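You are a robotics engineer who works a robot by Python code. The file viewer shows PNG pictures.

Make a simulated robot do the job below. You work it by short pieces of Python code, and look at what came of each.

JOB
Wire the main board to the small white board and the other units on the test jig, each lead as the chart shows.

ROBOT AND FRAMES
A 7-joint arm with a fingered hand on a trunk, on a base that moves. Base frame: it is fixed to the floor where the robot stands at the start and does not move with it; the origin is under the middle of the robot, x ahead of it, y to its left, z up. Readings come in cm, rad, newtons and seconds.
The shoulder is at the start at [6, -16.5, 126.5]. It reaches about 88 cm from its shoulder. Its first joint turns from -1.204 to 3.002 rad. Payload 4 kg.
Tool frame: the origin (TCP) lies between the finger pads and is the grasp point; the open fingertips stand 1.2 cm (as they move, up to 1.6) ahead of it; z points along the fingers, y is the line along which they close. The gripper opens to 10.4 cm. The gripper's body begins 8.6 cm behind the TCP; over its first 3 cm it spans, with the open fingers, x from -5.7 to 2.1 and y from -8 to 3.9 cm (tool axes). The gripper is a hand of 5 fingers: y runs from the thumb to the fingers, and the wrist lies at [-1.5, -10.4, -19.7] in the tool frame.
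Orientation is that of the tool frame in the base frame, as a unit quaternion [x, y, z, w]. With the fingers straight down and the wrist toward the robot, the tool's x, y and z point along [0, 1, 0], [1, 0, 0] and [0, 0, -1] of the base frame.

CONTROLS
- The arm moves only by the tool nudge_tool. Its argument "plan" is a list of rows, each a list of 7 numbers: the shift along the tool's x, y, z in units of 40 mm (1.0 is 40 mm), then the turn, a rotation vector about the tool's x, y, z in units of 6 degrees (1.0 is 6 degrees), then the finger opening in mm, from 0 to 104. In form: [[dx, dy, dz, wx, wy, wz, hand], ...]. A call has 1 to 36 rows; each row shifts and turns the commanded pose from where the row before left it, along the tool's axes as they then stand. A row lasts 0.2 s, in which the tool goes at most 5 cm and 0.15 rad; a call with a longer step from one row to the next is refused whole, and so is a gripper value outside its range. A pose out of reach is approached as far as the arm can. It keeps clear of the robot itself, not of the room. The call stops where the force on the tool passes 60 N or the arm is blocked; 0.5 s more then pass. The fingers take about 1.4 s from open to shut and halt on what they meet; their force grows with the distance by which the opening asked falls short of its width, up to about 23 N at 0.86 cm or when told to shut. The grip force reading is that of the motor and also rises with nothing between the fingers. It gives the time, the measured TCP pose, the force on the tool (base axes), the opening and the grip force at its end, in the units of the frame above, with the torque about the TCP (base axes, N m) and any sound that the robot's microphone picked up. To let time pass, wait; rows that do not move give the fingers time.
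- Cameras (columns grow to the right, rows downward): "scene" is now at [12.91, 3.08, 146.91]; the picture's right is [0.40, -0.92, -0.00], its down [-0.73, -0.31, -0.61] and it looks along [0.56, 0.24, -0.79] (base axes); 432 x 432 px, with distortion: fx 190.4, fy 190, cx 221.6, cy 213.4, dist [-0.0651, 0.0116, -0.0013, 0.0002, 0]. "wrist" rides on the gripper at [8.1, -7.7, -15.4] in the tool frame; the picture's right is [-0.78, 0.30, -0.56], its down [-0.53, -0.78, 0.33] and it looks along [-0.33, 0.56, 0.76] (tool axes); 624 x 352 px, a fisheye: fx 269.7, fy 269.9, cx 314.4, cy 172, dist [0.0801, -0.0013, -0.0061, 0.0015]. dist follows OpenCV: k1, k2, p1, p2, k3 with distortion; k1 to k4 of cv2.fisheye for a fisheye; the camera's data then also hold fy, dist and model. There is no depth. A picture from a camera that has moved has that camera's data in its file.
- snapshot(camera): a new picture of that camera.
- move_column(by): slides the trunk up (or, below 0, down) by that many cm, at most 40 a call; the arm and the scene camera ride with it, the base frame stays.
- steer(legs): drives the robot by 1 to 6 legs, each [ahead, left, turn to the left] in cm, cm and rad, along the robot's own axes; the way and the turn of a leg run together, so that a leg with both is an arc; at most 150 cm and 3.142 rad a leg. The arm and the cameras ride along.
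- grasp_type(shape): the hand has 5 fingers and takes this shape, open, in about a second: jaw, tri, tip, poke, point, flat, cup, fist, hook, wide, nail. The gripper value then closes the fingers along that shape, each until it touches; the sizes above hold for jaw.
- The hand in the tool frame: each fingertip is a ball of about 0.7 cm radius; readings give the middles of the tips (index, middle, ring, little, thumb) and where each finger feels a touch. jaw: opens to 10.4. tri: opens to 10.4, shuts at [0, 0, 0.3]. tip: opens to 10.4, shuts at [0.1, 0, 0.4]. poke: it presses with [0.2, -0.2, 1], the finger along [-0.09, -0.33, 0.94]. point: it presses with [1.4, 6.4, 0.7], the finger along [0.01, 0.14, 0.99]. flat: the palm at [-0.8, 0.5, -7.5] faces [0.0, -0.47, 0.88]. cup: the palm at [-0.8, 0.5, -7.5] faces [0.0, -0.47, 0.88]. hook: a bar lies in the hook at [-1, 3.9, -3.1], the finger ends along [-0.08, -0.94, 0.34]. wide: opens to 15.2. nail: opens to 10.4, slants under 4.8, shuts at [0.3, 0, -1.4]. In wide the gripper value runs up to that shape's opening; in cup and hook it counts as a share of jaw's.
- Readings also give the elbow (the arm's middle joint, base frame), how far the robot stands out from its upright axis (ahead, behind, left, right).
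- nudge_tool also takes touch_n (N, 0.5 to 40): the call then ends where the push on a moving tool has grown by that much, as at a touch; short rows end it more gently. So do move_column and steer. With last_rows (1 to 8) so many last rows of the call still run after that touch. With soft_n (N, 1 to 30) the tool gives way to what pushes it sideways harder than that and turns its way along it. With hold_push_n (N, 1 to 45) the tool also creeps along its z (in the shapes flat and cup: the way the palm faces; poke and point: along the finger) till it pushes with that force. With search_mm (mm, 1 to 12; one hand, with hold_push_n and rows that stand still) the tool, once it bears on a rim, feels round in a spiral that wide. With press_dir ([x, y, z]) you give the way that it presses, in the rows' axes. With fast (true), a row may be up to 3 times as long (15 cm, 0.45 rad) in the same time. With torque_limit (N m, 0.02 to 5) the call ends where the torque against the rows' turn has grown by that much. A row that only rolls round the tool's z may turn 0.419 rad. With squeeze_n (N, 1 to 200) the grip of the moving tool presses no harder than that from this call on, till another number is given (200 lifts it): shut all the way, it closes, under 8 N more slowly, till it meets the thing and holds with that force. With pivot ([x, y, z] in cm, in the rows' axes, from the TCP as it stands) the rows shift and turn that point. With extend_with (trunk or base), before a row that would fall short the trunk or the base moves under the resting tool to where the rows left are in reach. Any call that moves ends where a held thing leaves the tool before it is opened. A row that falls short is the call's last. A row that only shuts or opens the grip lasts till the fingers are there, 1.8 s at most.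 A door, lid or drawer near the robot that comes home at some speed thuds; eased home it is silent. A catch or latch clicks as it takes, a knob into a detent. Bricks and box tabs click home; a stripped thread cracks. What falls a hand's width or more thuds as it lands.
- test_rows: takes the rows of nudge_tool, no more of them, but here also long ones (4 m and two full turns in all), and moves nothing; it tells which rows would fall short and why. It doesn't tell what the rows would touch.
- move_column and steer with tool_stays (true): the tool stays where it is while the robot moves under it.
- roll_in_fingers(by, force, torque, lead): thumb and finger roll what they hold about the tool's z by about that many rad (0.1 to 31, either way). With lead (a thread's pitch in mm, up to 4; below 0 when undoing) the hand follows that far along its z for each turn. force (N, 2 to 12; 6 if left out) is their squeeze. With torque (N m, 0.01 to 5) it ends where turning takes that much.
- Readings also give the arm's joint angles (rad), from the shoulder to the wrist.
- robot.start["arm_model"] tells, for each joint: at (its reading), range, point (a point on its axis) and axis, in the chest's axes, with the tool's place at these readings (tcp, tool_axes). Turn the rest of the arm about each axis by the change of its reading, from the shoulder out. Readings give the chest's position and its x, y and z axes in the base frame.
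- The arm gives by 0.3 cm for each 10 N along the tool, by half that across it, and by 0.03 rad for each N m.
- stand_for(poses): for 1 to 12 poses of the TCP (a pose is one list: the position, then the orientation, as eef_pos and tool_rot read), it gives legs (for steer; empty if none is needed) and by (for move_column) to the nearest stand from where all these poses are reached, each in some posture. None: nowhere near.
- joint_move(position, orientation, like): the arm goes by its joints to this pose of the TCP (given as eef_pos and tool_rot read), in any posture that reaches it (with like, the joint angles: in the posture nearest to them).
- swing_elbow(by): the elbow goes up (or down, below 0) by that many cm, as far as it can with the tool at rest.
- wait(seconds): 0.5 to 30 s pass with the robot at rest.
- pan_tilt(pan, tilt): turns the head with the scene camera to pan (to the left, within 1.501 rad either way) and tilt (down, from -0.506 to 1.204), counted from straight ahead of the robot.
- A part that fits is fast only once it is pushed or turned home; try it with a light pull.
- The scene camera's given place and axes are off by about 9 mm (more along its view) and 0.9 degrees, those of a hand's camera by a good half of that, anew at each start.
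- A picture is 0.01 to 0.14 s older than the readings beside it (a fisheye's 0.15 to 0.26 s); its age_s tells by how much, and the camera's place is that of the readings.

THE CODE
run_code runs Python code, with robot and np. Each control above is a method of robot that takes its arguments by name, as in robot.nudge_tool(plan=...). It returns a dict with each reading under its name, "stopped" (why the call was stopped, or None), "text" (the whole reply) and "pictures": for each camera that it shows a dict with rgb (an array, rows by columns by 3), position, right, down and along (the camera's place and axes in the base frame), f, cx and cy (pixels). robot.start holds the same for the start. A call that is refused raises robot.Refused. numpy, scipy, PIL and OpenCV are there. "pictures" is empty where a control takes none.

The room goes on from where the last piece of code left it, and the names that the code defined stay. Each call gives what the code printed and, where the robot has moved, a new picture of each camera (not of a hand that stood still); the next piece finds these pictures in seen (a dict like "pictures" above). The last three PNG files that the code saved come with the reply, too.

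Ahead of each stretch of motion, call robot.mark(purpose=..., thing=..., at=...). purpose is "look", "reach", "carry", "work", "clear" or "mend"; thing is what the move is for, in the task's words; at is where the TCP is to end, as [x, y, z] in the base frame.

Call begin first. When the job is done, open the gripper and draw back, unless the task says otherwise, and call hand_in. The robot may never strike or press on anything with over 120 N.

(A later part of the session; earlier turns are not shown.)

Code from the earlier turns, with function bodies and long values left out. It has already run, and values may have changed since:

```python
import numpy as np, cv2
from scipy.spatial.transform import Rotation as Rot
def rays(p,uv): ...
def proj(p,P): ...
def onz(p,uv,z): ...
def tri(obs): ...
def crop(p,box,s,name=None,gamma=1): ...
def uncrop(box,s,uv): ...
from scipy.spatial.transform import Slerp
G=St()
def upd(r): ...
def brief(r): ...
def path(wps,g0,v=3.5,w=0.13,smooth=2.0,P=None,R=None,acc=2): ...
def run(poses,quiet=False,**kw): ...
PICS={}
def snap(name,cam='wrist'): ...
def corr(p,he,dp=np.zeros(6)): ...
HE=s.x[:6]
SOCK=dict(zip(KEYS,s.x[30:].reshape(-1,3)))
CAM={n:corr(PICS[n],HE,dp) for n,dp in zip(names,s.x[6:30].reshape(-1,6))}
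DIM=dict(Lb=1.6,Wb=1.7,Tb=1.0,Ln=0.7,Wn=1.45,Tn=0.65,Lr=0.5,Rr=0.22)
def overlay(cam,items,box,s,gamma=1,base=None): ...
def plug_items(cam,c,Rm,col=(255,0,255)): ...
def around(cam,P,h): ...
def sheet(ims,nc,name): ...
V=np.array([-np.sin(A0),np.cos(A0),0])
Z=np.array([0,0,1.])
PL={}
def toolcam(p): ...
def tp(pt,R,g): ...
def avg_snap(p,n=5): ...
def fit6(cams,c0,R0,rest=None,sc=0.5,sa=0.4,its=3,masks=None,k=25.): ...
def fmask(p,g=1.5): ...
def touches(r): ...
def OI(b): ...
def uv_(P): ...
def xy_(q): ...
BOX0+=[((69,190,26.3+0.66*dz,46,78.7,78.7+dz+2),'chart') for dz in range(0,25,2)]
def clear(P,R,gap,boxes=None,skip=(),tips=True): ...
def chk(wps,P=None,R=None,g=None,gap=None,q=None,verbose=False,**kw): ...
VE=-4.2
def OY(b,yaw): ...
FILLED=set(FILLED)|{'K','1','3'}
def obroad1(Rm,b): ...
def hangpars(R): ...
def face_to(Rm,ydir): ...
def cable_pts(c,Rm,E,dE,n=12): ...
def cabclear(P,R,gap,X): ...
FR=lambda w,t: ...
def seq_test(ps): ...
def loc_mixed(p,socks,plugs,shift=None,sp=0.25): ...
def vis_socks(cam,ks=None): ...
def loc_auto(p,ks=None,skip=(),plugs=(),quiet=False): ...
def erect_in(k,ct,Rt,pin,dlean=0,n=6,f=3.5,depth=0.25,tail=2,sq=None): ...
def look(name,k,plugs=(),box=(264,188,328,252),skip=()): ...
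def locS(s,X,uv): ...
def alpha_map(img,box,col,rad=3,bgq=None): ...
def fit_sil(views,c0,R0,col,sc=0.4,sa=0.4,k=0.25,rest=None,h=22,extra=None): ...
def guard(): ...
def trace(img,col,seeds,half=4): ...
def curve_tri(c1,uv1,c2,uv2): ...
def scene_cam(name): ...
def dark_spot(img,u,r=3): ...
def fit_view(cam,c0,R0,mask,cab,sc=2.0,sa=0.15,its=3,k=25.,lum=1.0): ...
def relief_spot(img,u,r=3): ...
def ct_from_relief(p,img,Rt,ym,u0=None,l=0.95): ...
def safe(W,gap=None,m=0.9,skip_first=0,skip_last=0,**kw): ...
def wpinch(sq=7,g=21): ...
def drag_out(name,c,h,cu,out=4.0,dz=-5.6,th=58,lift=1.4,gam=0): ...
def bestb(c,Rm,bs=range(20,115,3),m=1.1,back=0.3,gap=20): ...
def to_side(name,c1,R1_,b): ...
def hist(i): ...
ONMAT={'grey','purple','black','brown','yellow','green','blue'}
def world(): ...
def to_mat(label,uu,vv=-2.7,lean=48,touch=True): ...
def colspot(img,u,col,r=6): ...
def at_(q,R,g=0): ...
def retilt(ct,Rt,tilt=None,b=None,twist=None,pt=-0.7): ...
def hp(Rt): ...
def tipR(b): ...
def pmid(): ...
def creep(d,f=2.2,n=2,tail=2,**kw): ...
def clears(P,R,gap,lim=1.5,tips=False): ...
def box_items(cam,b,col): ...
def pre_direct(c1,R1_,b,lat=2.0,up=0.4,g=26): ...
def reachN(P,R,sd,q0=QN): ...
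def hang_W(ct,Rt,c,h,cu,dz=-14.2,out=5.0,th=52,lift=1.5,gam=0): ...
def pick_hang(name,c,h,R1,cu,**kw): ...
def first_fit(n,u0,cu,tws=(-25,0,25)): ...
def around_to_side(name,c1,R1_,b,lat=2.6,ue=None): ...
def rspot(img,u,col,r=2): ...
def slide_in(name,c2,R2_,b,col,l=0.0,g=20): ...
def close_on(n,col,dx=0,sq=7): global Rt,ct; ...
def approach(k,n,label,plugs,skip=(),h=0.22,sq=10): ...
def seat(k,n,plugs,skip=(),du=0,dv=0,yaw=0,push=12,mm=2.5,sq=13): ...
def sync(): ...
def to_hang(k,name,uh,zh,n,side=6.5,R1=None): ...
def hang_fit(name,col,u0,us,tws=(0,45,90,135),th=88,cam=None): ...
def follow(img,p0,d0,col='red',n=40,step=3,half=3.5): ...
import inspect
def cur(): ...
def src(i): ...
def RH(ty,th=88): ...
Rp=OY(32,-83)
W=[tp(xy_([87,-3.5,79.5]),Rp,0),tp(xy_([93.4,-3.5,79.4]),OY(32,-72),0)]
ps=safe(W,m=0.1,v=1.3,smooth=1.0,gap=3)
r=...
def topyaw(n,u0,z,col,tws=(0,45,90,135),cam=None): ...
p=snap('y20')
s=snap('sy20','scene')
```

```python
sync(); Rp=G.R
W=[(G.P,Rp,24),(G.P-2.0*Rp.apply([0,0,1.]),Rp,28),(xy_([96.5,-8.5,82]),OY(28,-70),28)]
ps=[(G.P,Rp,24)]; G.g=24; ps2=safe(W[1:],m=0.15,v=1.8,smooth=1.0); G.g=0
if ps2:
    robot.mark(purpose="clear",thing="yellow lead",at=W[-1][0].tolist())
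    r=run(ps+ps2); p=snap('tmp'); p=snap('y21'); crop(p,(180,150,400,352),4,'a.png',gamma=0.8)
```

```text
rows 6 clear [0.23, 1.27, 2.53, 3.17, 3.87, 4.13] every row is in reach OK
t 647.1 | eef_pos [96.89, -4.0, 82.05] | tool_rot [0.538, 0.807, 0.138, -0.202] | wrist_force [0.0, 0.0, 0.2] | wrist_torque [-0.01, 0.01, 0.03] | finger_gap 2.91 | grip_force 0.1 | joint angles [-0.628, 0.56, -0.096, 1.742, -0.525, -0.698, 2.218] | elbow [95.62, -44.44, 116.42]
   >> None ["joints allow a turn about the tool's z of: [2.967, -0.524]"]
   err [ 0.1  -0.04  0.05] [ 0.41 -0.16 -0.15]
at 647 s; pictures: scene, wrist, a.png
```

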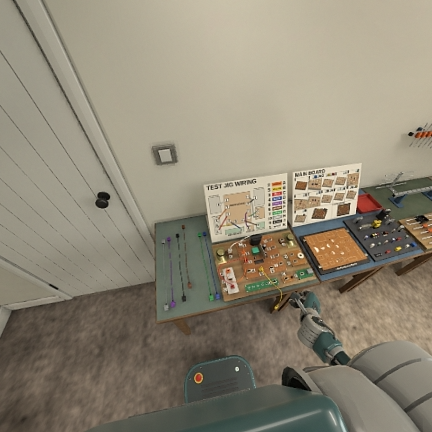

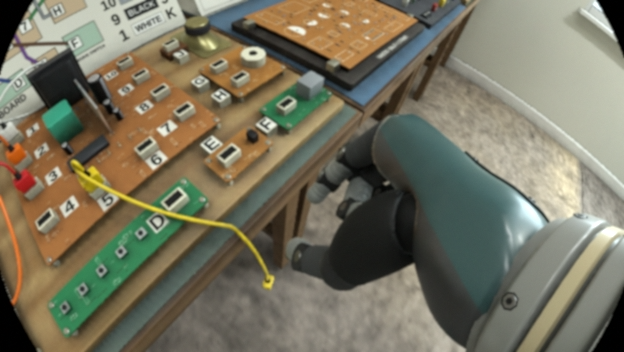

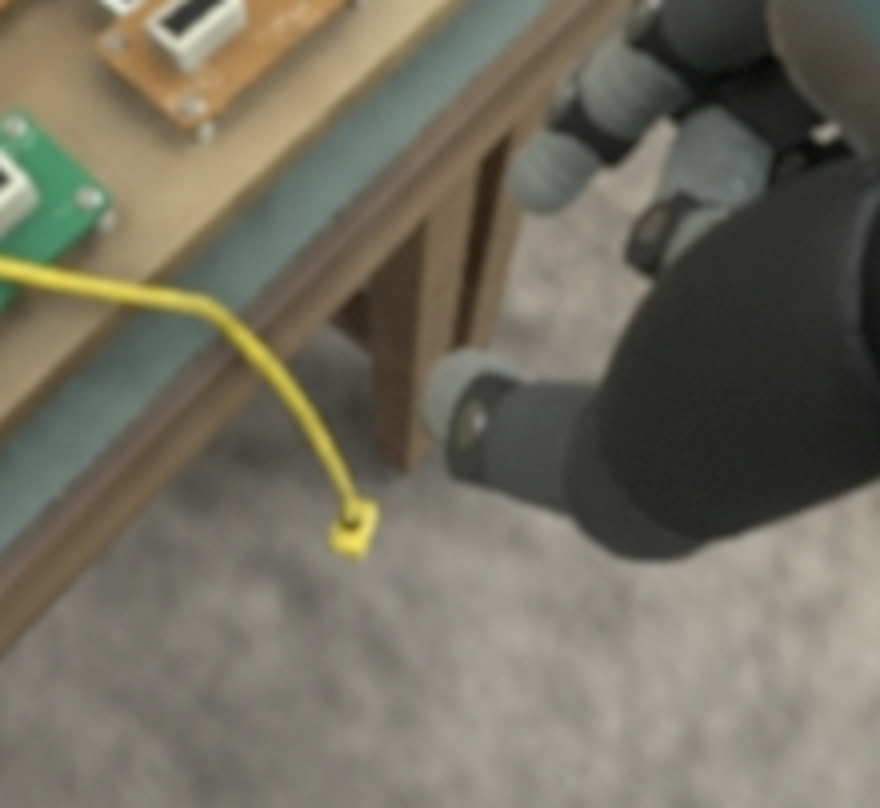

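```python
p=snap('y22'); cam=loc_auto(p); res=hang_fit('y22','yellow',(268.5,281.5),(274,309),tws=(0,30,60,120),cam=cam); crop(p,(150,170,300,310),7,'b.png',gamma=0.8)
```

```text
loc d [ 0.12 -0.09 -0.07] {'4': 0.0, '6': 0.1, '7': 0.0, '8': 0.1, 'D': 0.1, 'E': 0.1, 'F': 0.0, 'H': 0.1}
scene shift [-0.4 -0.4]
tri [94.28 -6.19 60.52] [array([0.3, 0.2]), array([-0.1, -0.1])]
0 [94.28 -6.21 60.55] droop 86 gam -28 t-yaw 21 t_z 0.07 1.79
30 [94.29 -6.2  60.55] droop 86 gam -29 t-yaw 21 t_z 0.07 1.78
60 [94.33 -6.16 60.54] droop 83 gam -52 t-yaw 21 t_z 0.11 2.39
120 [94.23 -6.19 60.41] droop 74 gam 52 t-yaw -58 t_z -0.27 6.56
at 647 s; pictures: a.png, b.png
```

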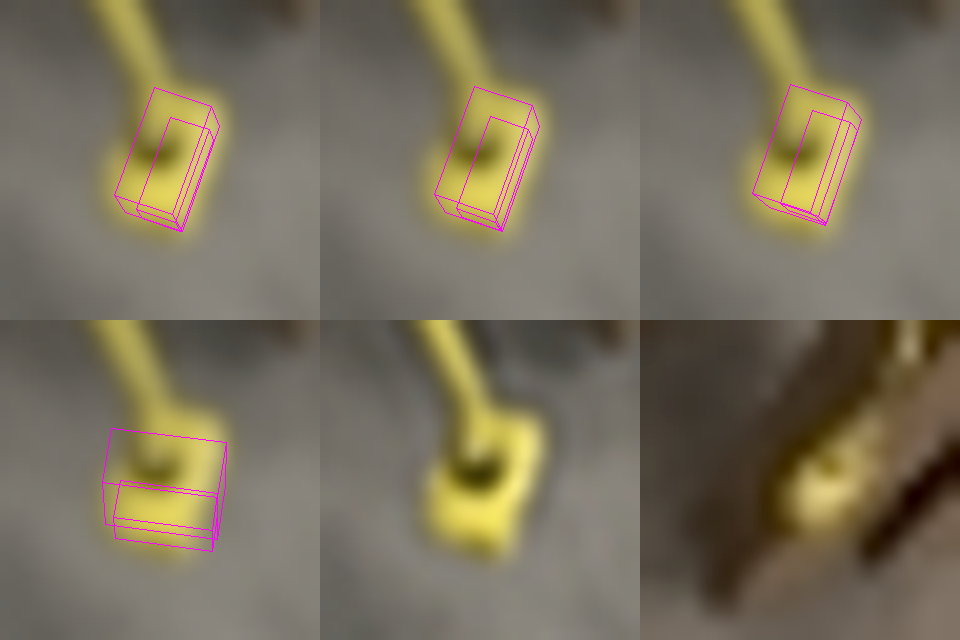

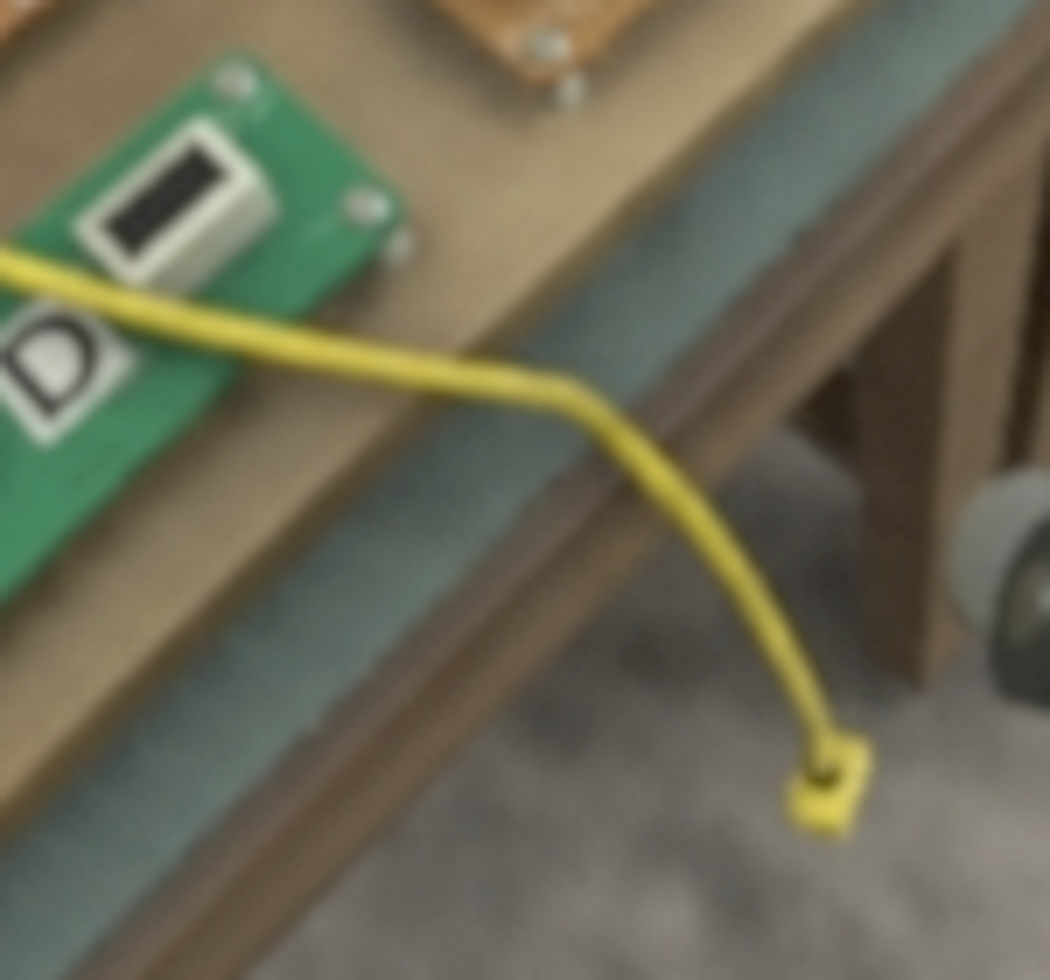

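```python
cam=CAM['y22']; d=rays(cam,(268.3,281.5))[0]
for z in (59,60.5,62,63.5,65):
    X=cam['position']+d*(z-cam['position'][2])/d[2]; c_,R_,e=fit6([cam],X,RH(21),sc=0.05,sa=0.3); print(z,uv_(c_),hangpars(R_),round(e,2),proj(CAM['sy22'],c_))
for q in ((94.3,-6.2,60.5),(94.0,-6.6,63)):
    print(q)
    for ty in (21,10,0,-10):
        print('  ',ty,[(b,)+tuple(clear(*tp(xy_(q),obroad1(face_to(RH(ty),V),b),20))[:2]) for b in (8,14,20,26,32)])
print(DIM)
```

```text
59 [94.49 -5.98 59.01] droop 85 gam -31 t-yaw 20 t_z 0.08 1.92 [[274.41 307.68]]
60.5 [94.29 -6.2  60.5 ] droop 86 gam -27 t-yaw 21 t_z 0.07 1.7 [[274.86 307.43]]
62 [94.1  -6.41 62.  ] droop 86 gam -38 t-yaw 21 t_z 0.06 1.58 [[275.34 307.16]]
63.5 [93.91 -6.64 63.49] droop 87 gam -35 t-yaw 22 t_z 0.06 2.24 [[275.82 306.9 ]]
65 [93.73 -6.85 64.99] droop 86 gam -45 t-yaw 23 t_z 0.07 2.45 [[276.34 306.6 ]]
(94.3, -6.2, 60.5)
   21 [(8, 1.05, 'leg2'), (14, 0.27, 'leg2'), (20, -0.44, 'leg2'), (26, -1.08, 'leg2'), (32, -1.62, 'leg2')]
   10 [(8, 0.9, 'leg2'), (14, 0.32, 'leg2'), (20, -0.05, 'leg2'), (26, -0.18, 'leg2'), (32, -0.25, 'leg2')]
   0 [(8, 1.34, 'leg2'), (14, 1.09, 'leg2'), (20, 1.06, 'leg2'), (26, 1.08, 'leg2'), (32, 1.11, 'leg2')]
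   -10 [(8, 2.12, 'leg2'), (14, 2.14, 'leg2'), (20, 2.21, 'leg2'), (26, 2.18, 'leg2'), (32, 2.15, 'leg2')]
(94.0, -6.6, 63)
   21 [(8, 0.82, 'slab'), (14, 0.7, 'leg2'), (20, -0.0, 'leg2'), (26, -0.62, 'leg2'), (32, -1.12, 'leg2')]
   10 [(8, 1.3, 'slab'), (14, 0.82, 'leg2'), (20, 0.41, 'leg2'), (26, 0.22, 'leg2'), (32, 0.15, 'leg2')]
   0 [(8, 1.36, 'slab'), (14, 1.46, 'slab'), (20, 1.46, 'leg2'), (26, 1.48, 'leg2'), (32, 1.51, 'leg2')]
   -10 [(8, 1.43, 'slab'), (14, 1.63, 'slab'), (20, 1.92, 'slab'), (26, 2.27, 'slab'), (32, 2.6, 'leg2')]
{'Lb': 1.36, 'Wb': 1.59, 'Tb': 0.84, 'Ln': 0.71, 'Wn': 1.4, 'Tn': 0.58, 'Lr': 0.5, 'Rr': 0.2}
at 647 s; pictures: none, as the robot has not moved
```

```python
Wd={b_[0]:b_ for b_ in world() if isinstance(b_[0],str)}
print(Wd['leg2'],Wd['slab'],Wd['leg1'])
for ty in (21,15,10,5,0):
    print(ty,[(b,clears(*tp(xy_([94.15,-6.35,61.6]),obroad1(face_to(RH(ty),V),b),20),lim=2.5)) for b in (6,10,14)])
for b in (6,10,14,20,26): print(b,clears(*tp(SOCK['B']+0.8*Z,OI(b),7)))
def box_items(cam,bx):
    lo,hi=np.array(bx[1]),np.array(bx[2]); it=[]
    import itertools
    for ax in range(3):
        o=[a for a in range(3) if a!=ax]
        for s0,s1 in itertools.product((0,1),(0,1)):
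            pts=[]
            for t in np.linspace(0,1,25):
                q=np.zeros(3); q[ax]=lo[ax]+t*(hi[ax]-lo[ax]); q[o[0]]=(lo,hi)[s0][o[0]]; q[o[1]]=(lo,hi)[s1][o[1]]; pts.append(xy_(q))
            it+= [((0,255,255),[q]) for q in proj(cam,np.array(pts))]
    return it
try:
    sheet([overlay(cam,box_items(cam,Wd['leg2']),(220,160,340,300),7,0.6)],1,'a.png')
except Exception as e: print(e)
```

```text
Traceback (most recent call last):
  File "code329", line 2, in <module>
    print(Wd['leg2'],Wd['slab'],Wd['leg1'])
          ~~^^^^^^^^
KeyError: 'leg2'
at 647 s; pictures: none, as the robot has not moved
```

```python
Wd={b_[-1]:b_ for b_ in world()}
print(Wd['leg2'],Wd['slab'],Wd['leg1'],Wd['SA'],Wd['SB'],Wd['SC'])
for ty in (21,15,10,5,0):
    print(ty,[(b,clears(*tp(xy_([94.15,-6.35,61.6]),obroad1(face_to(RH(ty),V),b),20),lim=2.5)) for b in (6,10,14)])
for b in (6,10,14,20,26): print(b,clears(*tp(SOCK['B']+0.8*Z,OI(b),7)))
```

```text
((101, 122, -1.2000000000000002, 6, 0, 75), 'leg2') ((40.4, 190, -4.2, 46, 74.9, np.float64(78.10090587685224)), 'slab') ((43.5, 50, -1.2000000000000002, 6, 0, 75), 'leg1') ((np.float64(72.25930102395621), np.float64(74.15930102395622), np.float64(8.436650738729112), np.float64(9.636650738729111), 80, 83.0), 'SA') ((np.float64(72.25642668279492), np.float64(74.15642668279493), np.float64(4.921298644751616), np.float64(6.121298644751615), 80, 81.15), 'SB') ((np.float64(72.2579970369269), np.float64(74.1579970369269), np.float64(1.4034989132233302), np.float64(2.6034989132233304), 80, 83.0), 'SC')
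21 [(6, {'slab': (1.75, [-3.7, -2.1, -10.5]), 'leg2': (1.52, [-4.2, 2.0, -8.0])}), (10, {'slab': (1.8, [-1.5, -7.6, -16.0]), 'leg2': (0.98, [-4.2, 2.0, -8.0])}), (14, {'slab': (1.42, [-1.5, -7.6, -16.0]), 'leg2': (0.46, [-4.2, 2.0, -8.0])})]
15 [(6, {'slab': (2.08, [-3.7, -2.1, -10.5]), 'leg2': (1.35, [-4.2, 2.0, -8.0])}), (10, {'slab': (2.25, [-3.7, -2.1, -10.5]), 'leg2': (0.84, [-4.2, 2.0, -8.0])}), (14, {'slab': (2.19, [-1.5, -7.6, -16.0]), 'leg2': (0.38, [-4.2, 2.0, -8.0])})]
10 [(6, {'slab': (2.29, [-3.8, -1.2, -10.0]), 'leg2': (1.34, [-4.2, 2.0, -8.0])}), (10, {'slab': (2.32, [0.6, -0.4, -9.5]), 'leg2': (0.9, [-4.2, 2.0, -8.0])}), (14, {'slab': (2.36, [0.6, -0.4, -9.5]), 'leg2': (0.53, [-4.2, 2.0, -8.0])})]
5 [(6, {'slab': (2.35, [0.6, -0.4, -9.5]), 'leg2': (1.45, [-4.2, 2.0, -8.0])}), (10, {'slab': (2.37, [0.6, -0.4, -9.5]), 'leg2': (1.11, [-4.2, 2.0, -8.0])}), (14, {'slab': (2.44, [0.6, -0.4, -9.5]), 'leg2': (0.84, [-4.2, 2.0, -8.0])})]
0 [(6, {'slab': (2.38, [0.6, -0.4, -9.5]), 'leg2': (1.67, [-4.6, 2.7, -7.4])}), (10, {'slab': (2.43, [0.6, -0.4, -9.5]), 'leg2': (1.43, [-4.2, 2.0, -8.0])}), (14, {'leg2': (1.27, [-4.2, 2.0, -8.0])})]
6 {'SA': (0.13, [0.2, 2.0, -1.2]), 'SC': (0.04, [0.0, -2.3, -1.6])}
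10 {'SA': (0.13, [0.2, 2.0, -1.2]), 'SC': (0.02, [0.0, -2.3, -1.6])}
14 {'SA': (0.13, [0.2, 2.0, -1.2]), 'SC': (-0.0, [0.0, -2.3, -1.6])}
20 {'SA': (0.11, [0.2, 2.0, -1.2]), 'SC': (-0.05, [0.0, -2.3, -1.6])}
26 {'SA': (0.09, [0.2, 2.0, -1.2]), 'SC': (-0.12, [0.0, -2.3, -1.6])}
at 647 s; pictures: none, as the robot has not moved
```

```python
print(uv_(cam['position']))
foot=uncrop((150,170,300,310),7,[(925,688),(862,672),(965,655)])
print(uv_(onz(cam,foot,0)))
top=uncrop((150,170,300,310),7,[(955,245),(945,450),(858,350),(1040,200)])
for u in top:
    d=rays(cam,u)[0]; print([uv_(cam['position']+d*(vv-uv_(cam['position'])[1])/uv_(d)[1]).round(1) for vv in (-1.2,0,1,2)])
def lines(cam,a,b,n=30,col=(0,255,255)): return [(col,[q]) for q in proj(cam,np.array([xy_(np.array(a)+(np.array(b)-np.array(a))*t) for t in np.linspace(0,1,n)]))]
sheet([crop(CAM['y22'],(235,170,330,290),8,gamma=0.55),crop(CAM['y20'],(280,225,340,290),8,gamma=0.55),crop(CAM['sy22'],(260,275,310,320),12,gamma=0.55)],3,'a.png')
```

```text
[ 89.7  -11.61  98.98]
[[108.46   1.88   0.  ]
 [107.     4.93   0.  ]
 [111.17   1.41   0.  ]]
[array([104. ,  -1.2,  63.3]), array([105.7,   0. ,  59.2]), array([107. ,   1. ,  55.8]), array([108.4,   2. ,  52.3])]
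[array([104.3,  -1.2,  50.4]), array([105.9,   0. ,  44.8]), array([107.3,   1. ,  40.1]), array([108.7,   2. ,  35.4])]
[array([100.9,  -1.2,  63.1]), array([102.2,  -0. ,  59. ]), array([103.3,   1. ,  55.6]), array([104.4,   2. ,  52.1])]
[array([107.1,  -1.2,  60.8]), array([109.2,   0. ,  56.4]), array([110.8,   1. ,  52.7]), array([112.5,   2. ,  49.1])]
at 647 s; pictures: none, as the robot has not moved
```

```python
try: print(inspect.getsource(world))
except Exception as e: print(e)
_world0=world
def world(*a,**k): return [((106.5,122,0.5,6,0,75),'leg2') if b_[-1]=='leg2' else b_ for b_ in _world0(*a,**k)]
c1=xy_([94.15,-6.35,61.6]); R1_=face_to(RH(19),V)
print([(b,clear(*tp(c1,obroad1(R1_,b),20))[:2]) for b in (10,14,18,22)])
pre,Rg,wv=pre_direct(c1,face_to(RH(12),V),14,lat=2.6); print(uv_(pre[0]),uv_(wv),clear(*pre))
sync(); sl=Slerp([0,1],Rot.concatenate([G.R,Rg]))
X=cable_pts(c1,R1_,xy_([93.5,VE-0.2,78.6]),(0.5*V+0.85*Z),n=20)
W=[(xy_([98.5,-11,77]),sl(0.3),28),(xy_([99,-10.5,68]),sl(0.7),28),tp(c1+3.8*wv-1.3*V+0.8*Z,sl(0.95),26),pre]
ps=safe(W,m=1.2,v=2.4,w=0.14,smooth=2.5); print([cabclear(p_,r_,g_,X)[0] for p_,r_,g_ in path(W,G.g,v=2.4,w=0.14,smooth=2.5)]); chk(W,v=2.4,w=0.14,smooth=2.5)
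```

```text
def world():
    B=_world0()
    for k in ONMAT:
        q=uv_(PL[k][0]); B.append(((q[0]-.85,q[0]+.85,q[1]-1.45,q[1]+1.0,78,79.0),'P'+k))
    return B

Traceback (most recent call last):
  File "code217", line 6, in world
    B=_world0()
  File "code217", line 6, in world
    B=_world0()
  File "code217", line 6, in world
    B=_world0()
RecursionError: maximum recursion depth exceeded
at 647 s; pictures: none, as the robot has not moved
```

```python
import gc,types,re
fs=[o for o in gc.get_objects() if isinstance(o,types.FunctionType) and o.__name__=='world']
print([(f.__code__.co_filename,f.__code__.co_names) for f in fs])
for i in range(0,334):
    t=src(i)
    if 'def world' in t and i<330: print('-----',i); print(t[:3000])
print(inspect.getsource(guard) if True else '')
```

```text
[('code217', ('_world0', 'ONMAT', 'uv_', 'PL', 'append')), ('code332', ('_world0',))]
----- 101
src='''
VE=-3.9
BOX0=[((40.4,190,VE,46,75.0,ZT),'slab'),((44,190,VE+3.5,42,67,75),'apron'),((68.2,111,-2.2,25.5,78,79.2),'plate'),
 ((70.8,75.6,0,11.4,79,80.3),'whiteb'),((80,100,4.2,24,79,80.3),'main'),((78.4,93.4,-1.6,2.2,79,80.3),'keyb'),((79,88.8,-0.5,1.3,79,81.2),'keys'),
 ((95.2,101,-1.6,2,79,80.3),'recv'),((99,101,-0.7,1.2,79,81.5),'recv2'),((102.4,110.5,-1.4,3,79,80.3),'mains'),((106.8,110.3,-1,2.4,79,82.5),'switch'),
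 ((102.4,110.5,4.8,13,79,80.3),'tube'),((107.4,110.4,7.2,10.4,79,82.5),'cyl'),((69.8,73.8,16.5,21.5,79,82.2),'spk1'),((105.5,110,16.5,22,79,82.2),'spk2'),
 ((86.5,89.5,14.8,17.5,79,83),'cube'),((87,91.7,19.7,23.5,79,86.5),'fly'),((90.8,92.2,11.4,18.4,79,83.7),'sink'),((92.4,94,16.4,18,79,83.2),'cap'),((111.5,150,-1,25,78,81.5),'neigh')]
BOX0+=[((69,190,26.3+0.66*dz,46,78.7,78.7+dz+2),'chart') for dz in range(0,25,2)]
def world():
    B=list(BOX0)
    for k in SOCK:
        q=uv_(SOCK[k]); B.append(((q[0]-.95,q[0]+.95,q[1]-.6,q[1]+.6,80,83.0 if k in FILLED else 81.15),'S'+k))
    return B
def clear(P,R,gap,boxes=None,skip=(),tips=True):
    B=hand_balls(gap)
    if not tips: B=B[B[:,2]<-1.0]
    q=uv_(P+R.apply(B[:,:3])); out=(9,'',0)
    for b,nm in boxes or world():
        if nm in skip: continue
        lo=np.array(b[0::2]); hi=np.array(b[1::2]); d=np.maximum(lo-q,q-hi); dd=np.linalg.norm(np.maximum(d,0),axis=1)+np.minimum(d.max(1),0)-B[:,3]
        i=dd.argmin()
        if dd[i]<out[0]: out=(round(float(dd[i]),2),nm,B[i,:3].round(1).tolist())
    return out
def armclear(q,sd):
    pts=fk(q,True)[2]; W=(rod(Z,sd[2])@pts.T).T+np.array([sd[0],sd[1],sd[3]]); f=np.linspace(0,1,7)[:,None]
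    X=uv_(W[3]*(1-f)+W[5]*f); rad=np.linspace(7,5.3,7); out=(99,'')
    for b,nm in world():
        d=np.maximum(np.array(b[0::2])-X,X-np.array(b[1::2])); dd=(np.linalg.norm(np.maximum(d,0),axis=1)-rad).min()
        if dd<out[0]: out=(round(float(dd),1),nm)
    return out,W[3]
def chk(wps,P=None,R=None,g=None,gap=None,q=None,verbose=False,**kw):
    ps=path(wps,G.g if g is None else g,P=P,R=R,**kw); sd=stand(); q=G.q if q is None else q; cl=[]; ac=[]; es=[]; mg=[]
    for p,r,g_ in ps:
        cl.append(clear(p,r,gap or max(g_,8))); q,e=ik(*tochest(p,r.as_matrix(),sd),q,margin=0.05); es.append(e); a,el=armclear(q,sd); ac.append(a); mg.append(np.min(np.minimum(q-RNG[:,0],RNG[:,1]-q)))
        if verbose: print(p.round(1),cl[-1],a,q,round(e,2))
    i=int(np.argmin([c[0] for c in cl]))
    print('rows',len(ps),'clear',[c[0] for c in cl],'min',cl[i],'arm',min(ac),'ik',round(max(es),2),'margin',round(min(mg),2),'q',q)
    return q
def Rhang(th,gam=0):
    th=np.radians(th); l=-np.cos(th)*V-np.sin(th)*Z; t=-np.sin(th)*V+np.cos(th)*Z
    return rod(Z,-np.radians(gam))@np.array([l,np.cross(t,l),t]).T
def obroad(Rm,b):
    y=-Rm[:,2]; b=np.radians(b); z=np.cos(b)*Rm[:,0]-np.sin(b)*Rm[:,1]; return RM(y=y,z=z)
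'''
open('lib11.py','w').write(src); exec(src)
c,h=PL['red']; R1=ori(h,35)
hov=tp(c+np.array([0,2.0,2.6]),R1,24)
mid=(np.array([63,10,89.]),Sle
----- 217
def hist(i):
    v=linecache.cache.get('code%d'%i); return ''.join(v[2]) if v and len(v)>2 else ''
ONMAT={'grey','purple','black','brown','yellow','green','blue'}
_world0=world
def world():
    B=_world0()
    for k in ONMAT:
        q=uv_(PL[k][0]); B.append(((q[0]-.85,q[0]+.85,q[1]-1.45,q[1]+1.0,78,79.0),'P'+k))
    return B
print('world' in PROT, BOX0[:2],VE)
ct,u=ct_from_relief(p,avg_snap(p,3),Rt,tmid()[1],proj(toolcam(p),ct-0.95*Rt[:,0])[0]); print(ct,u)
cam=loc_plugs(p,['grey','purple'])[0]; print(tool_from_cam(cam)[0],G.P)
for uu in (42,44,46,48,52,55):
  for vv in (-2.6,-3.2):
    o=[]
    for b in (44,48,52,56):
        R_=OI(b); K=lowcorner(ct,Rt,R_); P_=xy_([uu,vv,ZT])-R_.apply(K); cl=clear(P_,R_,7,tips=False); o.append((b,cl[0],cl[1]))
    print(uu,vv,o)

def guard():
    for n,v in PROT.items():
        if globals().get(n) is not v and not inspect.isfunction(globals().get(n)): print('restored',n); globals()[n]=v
at 647 s; pictures: none, as the robot has not moved
```

```python
print([b_[1] for b_ in BOX0])
for i_,b_ in enumerate(BOX0):
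    if b_[1]=='leg2': BOX0[i_]=((106.5,122,0.5,6,0,75),'leg2')
def world():
    B=list(BOX0)
    for k in SOCK:
        q=uv_(SOCK[k]); B.append(((q[0]-.95,q[0]+.95,q[1]-.6,q[1]+.6,80,83.0 if k in FILLED else 81.15),'S'+k))
    for k in ONMAT:
        q=uv_(PL[k][0]); B.append(((q[0]-.85,q[0]+.85,q[1]-1.45,q[1]+1.0,78,79.0),'P'+k))
    return B
print(set(b_[1] for b_ in world())==set(Wd))
c1=xy_([94.15,-6.35,61.6]); R1_=face_to(RH(19),V)
print([(b,clear(*tp(c1,obroad1(R1_,b),20))[:2]) for b in (10,14,18,22)])
pre,Rg,wv=pre_direct(c1,face_to(RH(12),V),14,lat=2.6); print(uv_(pre[0]),uv_(wv),clear(*pre))
sync(); sl=Slerp([0,1],Rot.concatenate([G.R,Rg]))
X=cable_pts(c1,R1_,xy_([93.5,VE-0.2,78.6]),(0.5*V+0.85*Z),n=20)
W=[(xy_([98.5,-11,77]),sl(0.3),28),(xy_([99,-10.5,68]),sl(0.7),28),tp(c1+3.8*wv-1.3*V+0.8*Z,sl(0.95),26),pre]
ps=safe(W,m=1.2,v=2.4,w=0.14,smooth=2.5); print([cabclear(p_,r_,g_,X)[0] for p_,r_,g_ in path(W,G.g,v=2.4,w=0.14,smooth=2.5)]); chk(W,v=2.4,w=0.14,smooth=2.5)
```

```text
['slab', 'leg1', 'plate', 'whiteb', 'main', 'keyb', 'keys', 'recv', 'recv2', 'mains', 'switch', 'tube', 'cyl', 'spk1', 'spk2', 'cube', 'sink', 'cap', 'neigh', 'chart', 'chart', 'chart', 'chart', 'chart', 'chart', 'chart', 'chart', 'chart', 'chart', 'chart', 'chart', 'chart', 'leg2', 'fly', 'fly', 'fly']
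True
[(10, (2.02, 'slab')), (14, (1.68, 'slab')), (18, (1.35, 'slab')), (22, (1.02, 'slab'))]
[96.79 -5.69 62.38] [0.98 0.21 0.  ] (1.66, 'slab', [0.5, -1.2, -10.0])
rows 13 clear [4.03, 3.66, 3.69, 3.67, 3.45, 2.96, 2.51, 2.35, 1.74, 1.27, 1.67, 1.81, 1.66] would fall short: row 11, 12 (row 11: the arm is stretched; short by 1.4 cm and 0.087 rad; the last pose is in reach with the trunk moved by -10.0 cm; with extend_with the robot looks for a place from NOT RUN
[4.74, 5.01, 5.55, 6.03, 6.04, 5.66, 5.28, 4.82, 4.13, 3.36, 2.72, 2.58, 2.34]
rows 13 clear [4.03, 3.66, 3.69, 3.67, 3.45, 2.96, 2.51, 2.35, 1.74, 1.27, 1.67, 1.81, 1.66] min (1.27, 'slab', [0.8, 2.0, -8.0]) arm (6.4, 'slab') ik 2.26 margin 0.09 q [ 0.26  0.42 -0.24  0.12 -1.02  0.71  1.25]
at 647 s; pictures: scene, wrist
```

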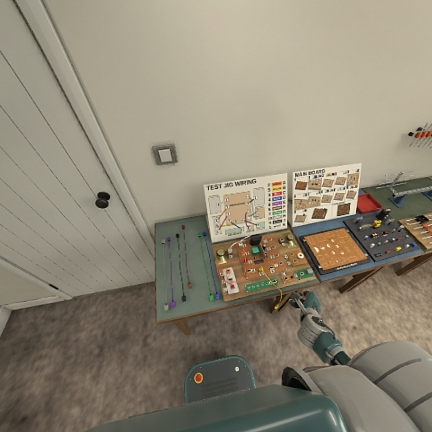

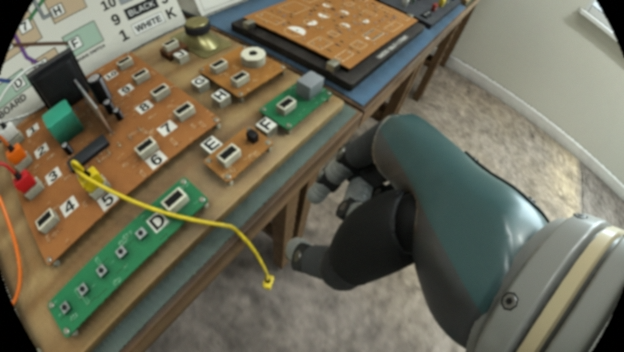

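```python
print([clear(G.P-dz*Z,G.R,28)[0] for dz in (0,2,4,7)],[cabclear(G.P-dz*Z,G.R,28,X)[0] for dz in (0,2,4,7)])
robot.mark(purpose="reach",thing="yellow lead, free plug",at=c1.tolist())
r=upd(robot.move_column(by=-7)); brief(r); sync()
sl=Slerp([0,1],Rot.concatenate([G.R,Rg]))
W=[(xy_([98.8,-11,71.5]),sl(0.4),28),(xy_([99,-10.3,65.5]),sl(0.75),28),tp(c1+3.8*wv-1.3*V+0.6*Z,sl(0.95),26),pre]
ps=safe(W,m=1.2,v=2.4,w=0.14,smooth=2.5); print([cabclear(p_,r_,g_,X)[0] for p_,r_,g_ in path(W,G.g,v=2.4,w=0.14,smooth=2.5)]); chk(W,v=2.4,w=0.14,smooth=2.5)
if ps:
    r=run(ps,touch_n=6); p=snap('tmp'); p=snap('y23'); crop(p,(210,140,390,290),5,'a.png',gamma=0.8)
```

```text
[4.21, 3.0, 2.63, 2.63] [4.69, 3.75, 3.01, 2.28]
t 648.5 | eef_pos [96.86, -4.01, 75.02] | tool_rot [0.538, 0.807, 0.138, -0.202] | wrist_force [-0.2, -0.4, 0.1] | wrist_torque [0.0, 0.0, 0.01] | finger_gap 2.91 | grip_force 0.1 | joint angles [-0.627, 0.569, -0.106, 1.738, -0.531, -0.702, 2.234] | elbow [95.78, -44.17, 109.28]
rows 13 clear [2.74, 2.94, 3.12, 3.27, 3.22, 3.11, 3.06, 2.86, 2.46, 2.07, 2.08, 1.87, 1.66] every row is in reach OK
[2.47, 3.11, 4.01, 4.95, 5.61, 5.54, 5.25, 4.86, 4.24, 3.47, 2.72, 2.6, 2.34]
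rows 13 clear [2.74, 2.94, 3.12, 3.27, 3.22, 3.11, 3.06, 2.86, 2.46, 2.07, 2.08, 1.87, 1.66] min (1.66, 'slab', [0.5, -1.2, -10.0]) arm (5.0, 'slab') ik 0.0 margin 0.51 q [-0.02  0.65 -0.42  0.77 -1.05  0.55  1.73]
t 656.0 | eef_pos [96.99, -1.11, 62.25] | tool_rot [-0.125, 0.984, -0.033, -0.119] | wrist_force [0.7, -0.7, -0.4] | wrist_torque [0.02, -0.01, 0.01] | finger_gap 2.59 | grip_force 0.1 | joint angles [-0.03, 0.656, -0.421, 0.787, -1.056, 0.546, 1.744] | elbow [97.74, -27.79, 106.37]
   >> None ["joints allow a turn about the tool's z of: [0.175, -0.349]"]
   err [ 0.04  0.03 -0.13] [-0.03  0.05  0.03]
at 656 s; pictures: scene, wrist, a.png
```

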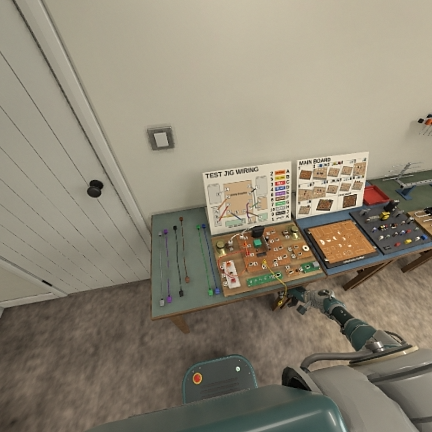

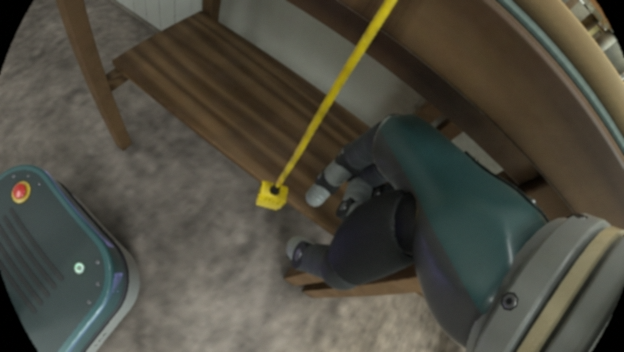

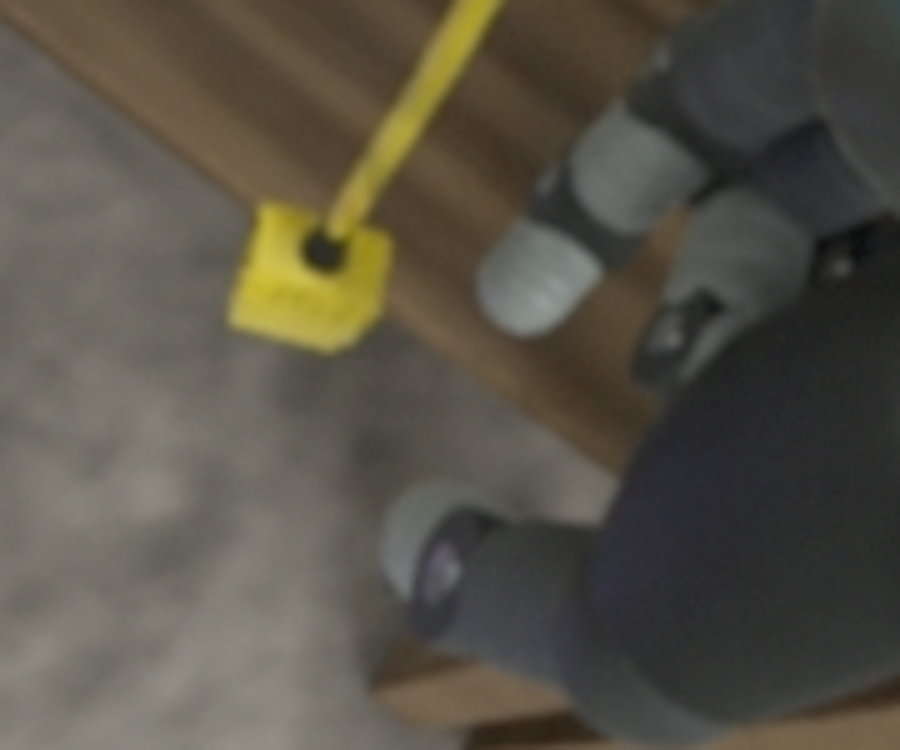

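```python
def refit(n0,u0,n1,u1,col,Rn,mask0=False):
    """two-view fit of a hanging plug; n0 older view (CAM set), n1 present"""
    p=PICS[n1]; cam=corr(p,HE); cam['rgb']=avg_snap(p,3).astype(np.uint8); CAM[n1]=cam
    ca=corr(PICS[n0],HE); ca['rgb']=CAM[n0]['rgb']
    a=rspot(ca['rgb'],u0,col); b=rspot(cam['rgb'],u1,col); X1,e=tri([(ca,a),(cam,b)]); print(a,b,uv_(X1+0.9*Rn[:,0]),e)
    c2,R2_,e=fit6([ca,cam],X1+0.9*Rn[:,0],Rn,sc=0.3,sa=0.15,masks=[fmask(PICS[n0],0.5) if mask0 else None,None]); print(uv_(c2),hangpars(R2_),e)
    c3,R3,e=fit6([cam],c2,R2_,sc=0.1,sa=0.15); print('single',uv_(c3),hangpars(R3),e)
    sheet([overlay(cm,plug_items(cm,c_,R_),around(cm,c_,22),8,0.7) for cm,c_,R_ in ((ca,c2,R2_),(cam,c2,R2_),(cam,c3,R3))],3,'a.png')
    return c2,R2_,c3,R3
c2,R2_,c3,R3=refit('y22',(267.3,280.3),'y23',(274,190),'yellow',RH(21))
print([(b,clear(*tp(c3,obroad1(face_to(R3,V),b),20))[:2]) for b in (10,14,18,22)])
```

```text
[265.16 279.4 ] [274.09 190.05] [93.77 -5.97 62.02] [array([-0.1,  0.5]), array([0.9, 0.1])]
[93.81 -6.33 62.91] droop 85 gam -43 t-yaw 20 t_z 0.08 8.867361175374965
single [93.8  -6.3  62.85] droop 85 gam -38 t-yaw 19 t_z 0.09 10.090328119189937
[(10, (0.51, 'slab')), (14, (0.71, 'slab')), (18, (0.63, 'slab')), (22, (0.29, 'slab'))]
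at 656 s; pictures: a.png
```

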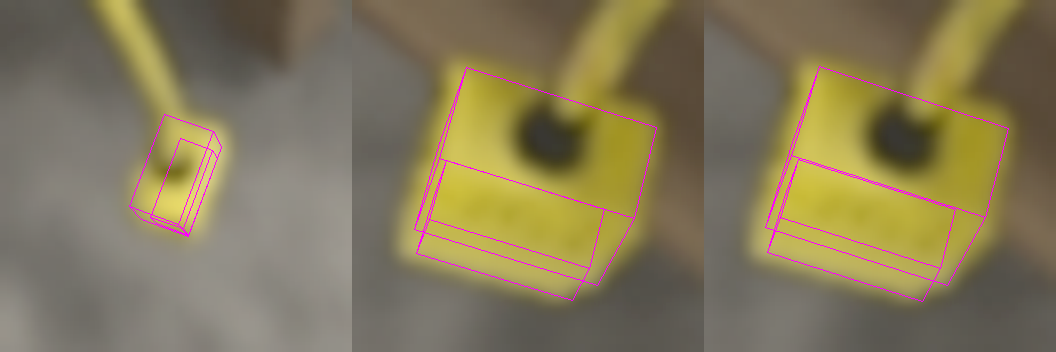

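```python
ca=corr(PICS['y22'],HE); cam=CAM['y23']
a=rspot(CAM['y22']['rgb'],(267.8,280.4),'yellow',1); print(a)
for cc in (ca,CAM['y22']):
    X1,e=tri([(cc,(267.7,280.4)),(cam,(274.09,190.05))]); print(uv_(X1+0.9*R3[:,0]),e)
for ty in (19,12,5):
    print(ty,[(b,)+clear(*tp(c3,obroad1(face_to(RH(ty),V),b),20)) for b in (12,16,20)])
```

```text
[266.47 280.67]
[93.84 -6.47 62.99] [array([-0. ,  0.2]), array([0.5, 0. ])]
[93.89 -6.69 63.5 ] [array([-0.1,  0.4]), array([0.8, 0.1])]
19 [(12, 1.07, 'slab', [-3.7, -2.1, -10.5]), (16, 1.11, 'slab', [0.6, -0.4, -9.5]), (20, 1.14, 'slab', [-1.5, -7.6, -16.0])]
12 [(12, 1.23, 'slab', [0.6, -0.4, -9.5]), (16, 1.26, 'slab', [0.6, -0.4, -9.5]), (20, 1.33, 'slab', [0.6, -0.4, -9.5])]
5 [(12, 1.35, 'slab', [0.6, 0.4, -9.0]), (16, 1.42, 'slab', [0.6, -0.4, -9.5]), (20, 1.53, 'slab', [0.6, -0.4, -9.5])]
at 656 s; pictures: none, as the robot has not moved
```

```python
c2=xy_([93.82,-6.33,62.88]); R2_=face_to(RH(15,90),V)
print(clear(*tp(c2,obroad1(R2_,17),20)))
out=slide_in('y24',c2,R2_,17,'yellow')
if out: ct,Rt=out
```

```text
(1.39, 'slab', [0.6, -0.4, -9.5])
rows 6 clear [1.7, 1.55, 1.3, 1.26, 1.36, 1.39] every row is in reach OK
t 657.9 | eef_pos [94.07, -1.77, 63.41] | tool_rot [-0.154, 0.977, -0.025, -0.144] | wrist_force [0.5, 0.6, 0.4] | wrist_torque [0.0, 0.02, 0.01] | finger_gap 2.16 | grip_force 0.0 | joint angles [-0.082, 0.672, -0.426, 0.894, -1.04, 0.56, 1.747] | elbow [98.27, -29.07, 106.72]
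   >> None ["joints allow a turn about the tool's z of: [0.349, -0.524]"]
   err [-0.05  0.04  0.15] [-0.19 -0.26  0.26]
ct [-0.    0.16  0.39] pin in plug [ 0.   -0.02  0.23]
at 658 s; pictures: scene, wrist, a.png
```

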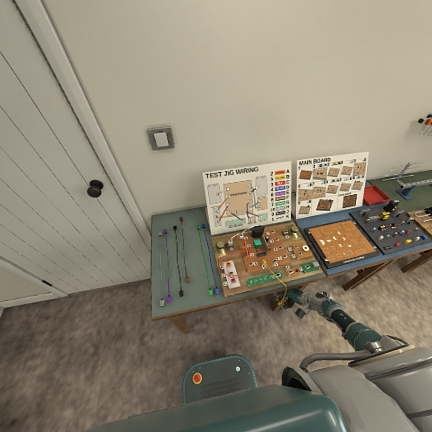

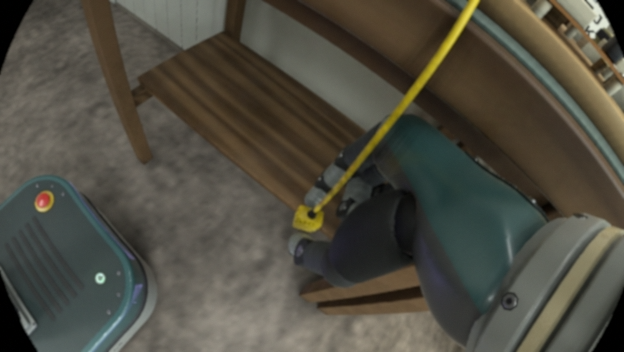

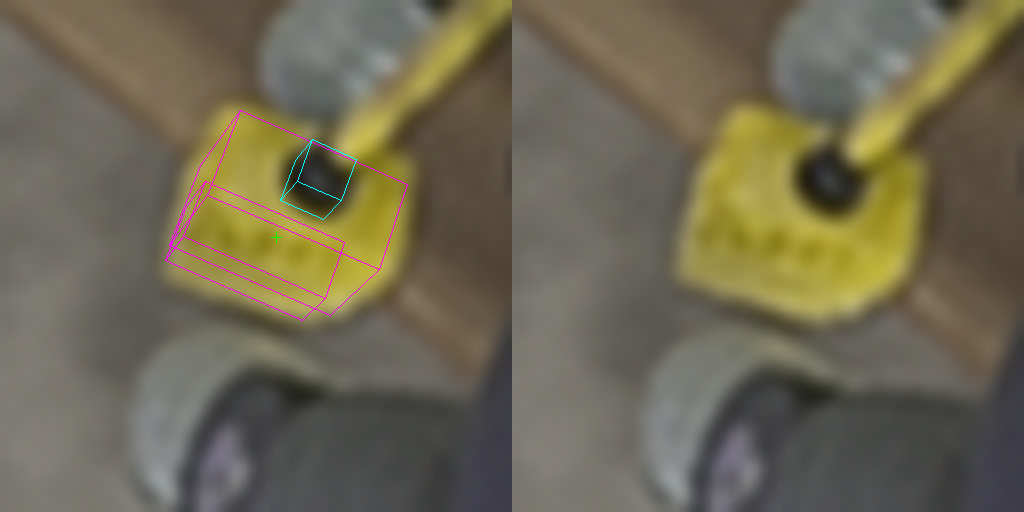

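```python
close_on('y25','yellow',dx=0.0)
```

```text
t 659.4 | eef_pos [94.06, -1.76, 63.41] | tool_rot [-0.153, 0.977, -0.025, -0.144] | wrist_force [-0.2, 0.6, 0.1] | wrist_torque [0.02, -0.04, -0.02] | finger_gap 0.62 | grip_force 6.3 | joint angles [-0.082, 0.672, -0.426, 0.892, -1.04, 0.562, 1.747] | elbow [97.99, -29.04, 106.74]
   >> None ['mean force: [-0.1, 0.11, -0.01]', 'touch: [[0.16, 0.36, 0.39], -, -, -, [0.09, -0.57, 0.34]]', "joints allow a turn about the tool's z of: [0.349, -0.524]"]
[[0.02, 0.86, 0.35], [-0.97, -0.37, -5.07], [-2.45, -0.7, -5.92], [-3.67, -0.79, -6.54], [-0.02, -1.08, 0.3]]
ct [-0.07  0.23  0.37] pin in plug [-0.07 -0.12  0.34] b 17.0 tilt -1.2 twist 2.5
at 659 s; pictures: scene, wrist, a.png
```

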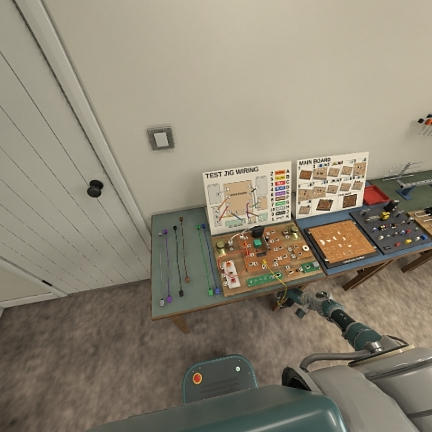

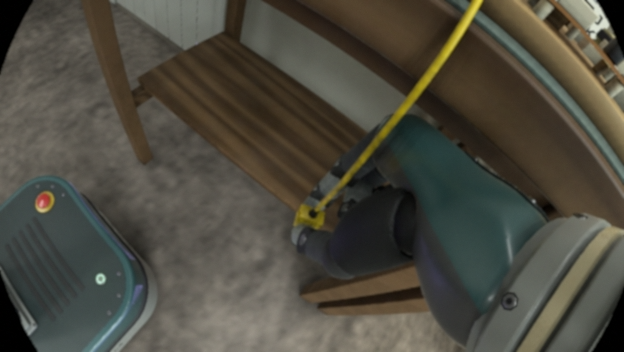

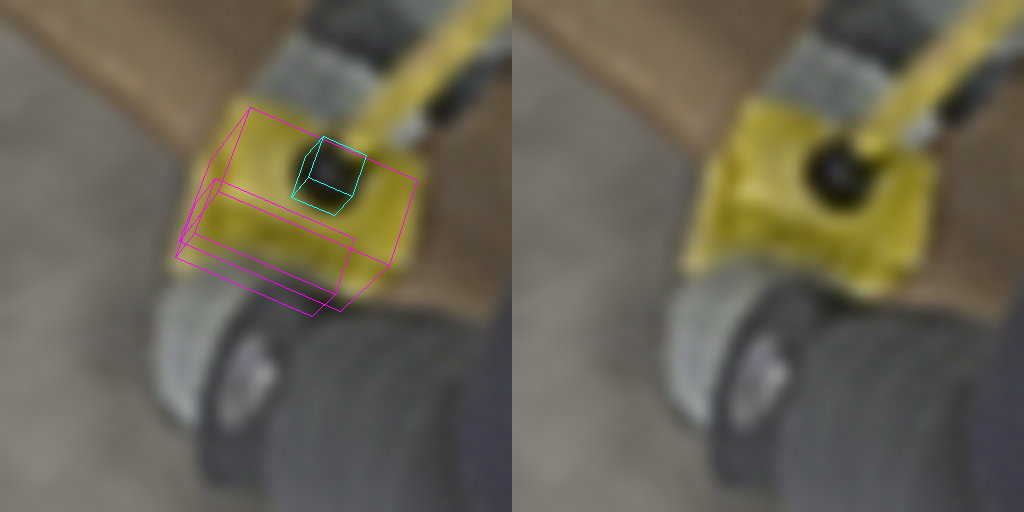

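```python
ims=[]
for n in ('y6','y11','y12','y25'):
    p_=PICS[n]; tc=toolcam(p_); tps=np.array(p_['tips']); it=[]
    for i in (0,4):
        c_=tps[i]; d=c_-tc['position']; d/=np.linalg.norm(d); a=np.cross(d,[1,0,0.]); a/=np.linalg.norm(a); b=np.cross(d,a)
        it.append(((0,255,0),proj(tc,np.array([c_+0.7*(np.cos(t)*a+np.sin(t)*b) for t in np.linspace(0,2*np.pi,30)]))))
    print(n,tps[[0,4]].tolist(),rspot(p_['rgb'],(312,214),'yellow',4))
    ims.append(overlay(p_,it,(282,190,338,250),8,0.7))
sheet(ims,4,'a.png')
```

```text
y6 [[0.09, 1.05, 0.35], [-0.02, -0.94, 0.25]] [307.44 214.57]
y11 [[0.16, 1.03, 0.4], [-0.04, -0.8, 0.31]] [307.21 214.55]
y12 [[0.45, 0.9, 0.38], [0.25, -0.93, 0.23]] [312.44 214.3 ]
y25 [[0.02, 0.86, 0.35], [-0.02, -1.08, 0.3]] [312.48 213.64]
at 659 s; pictures: a.png
```

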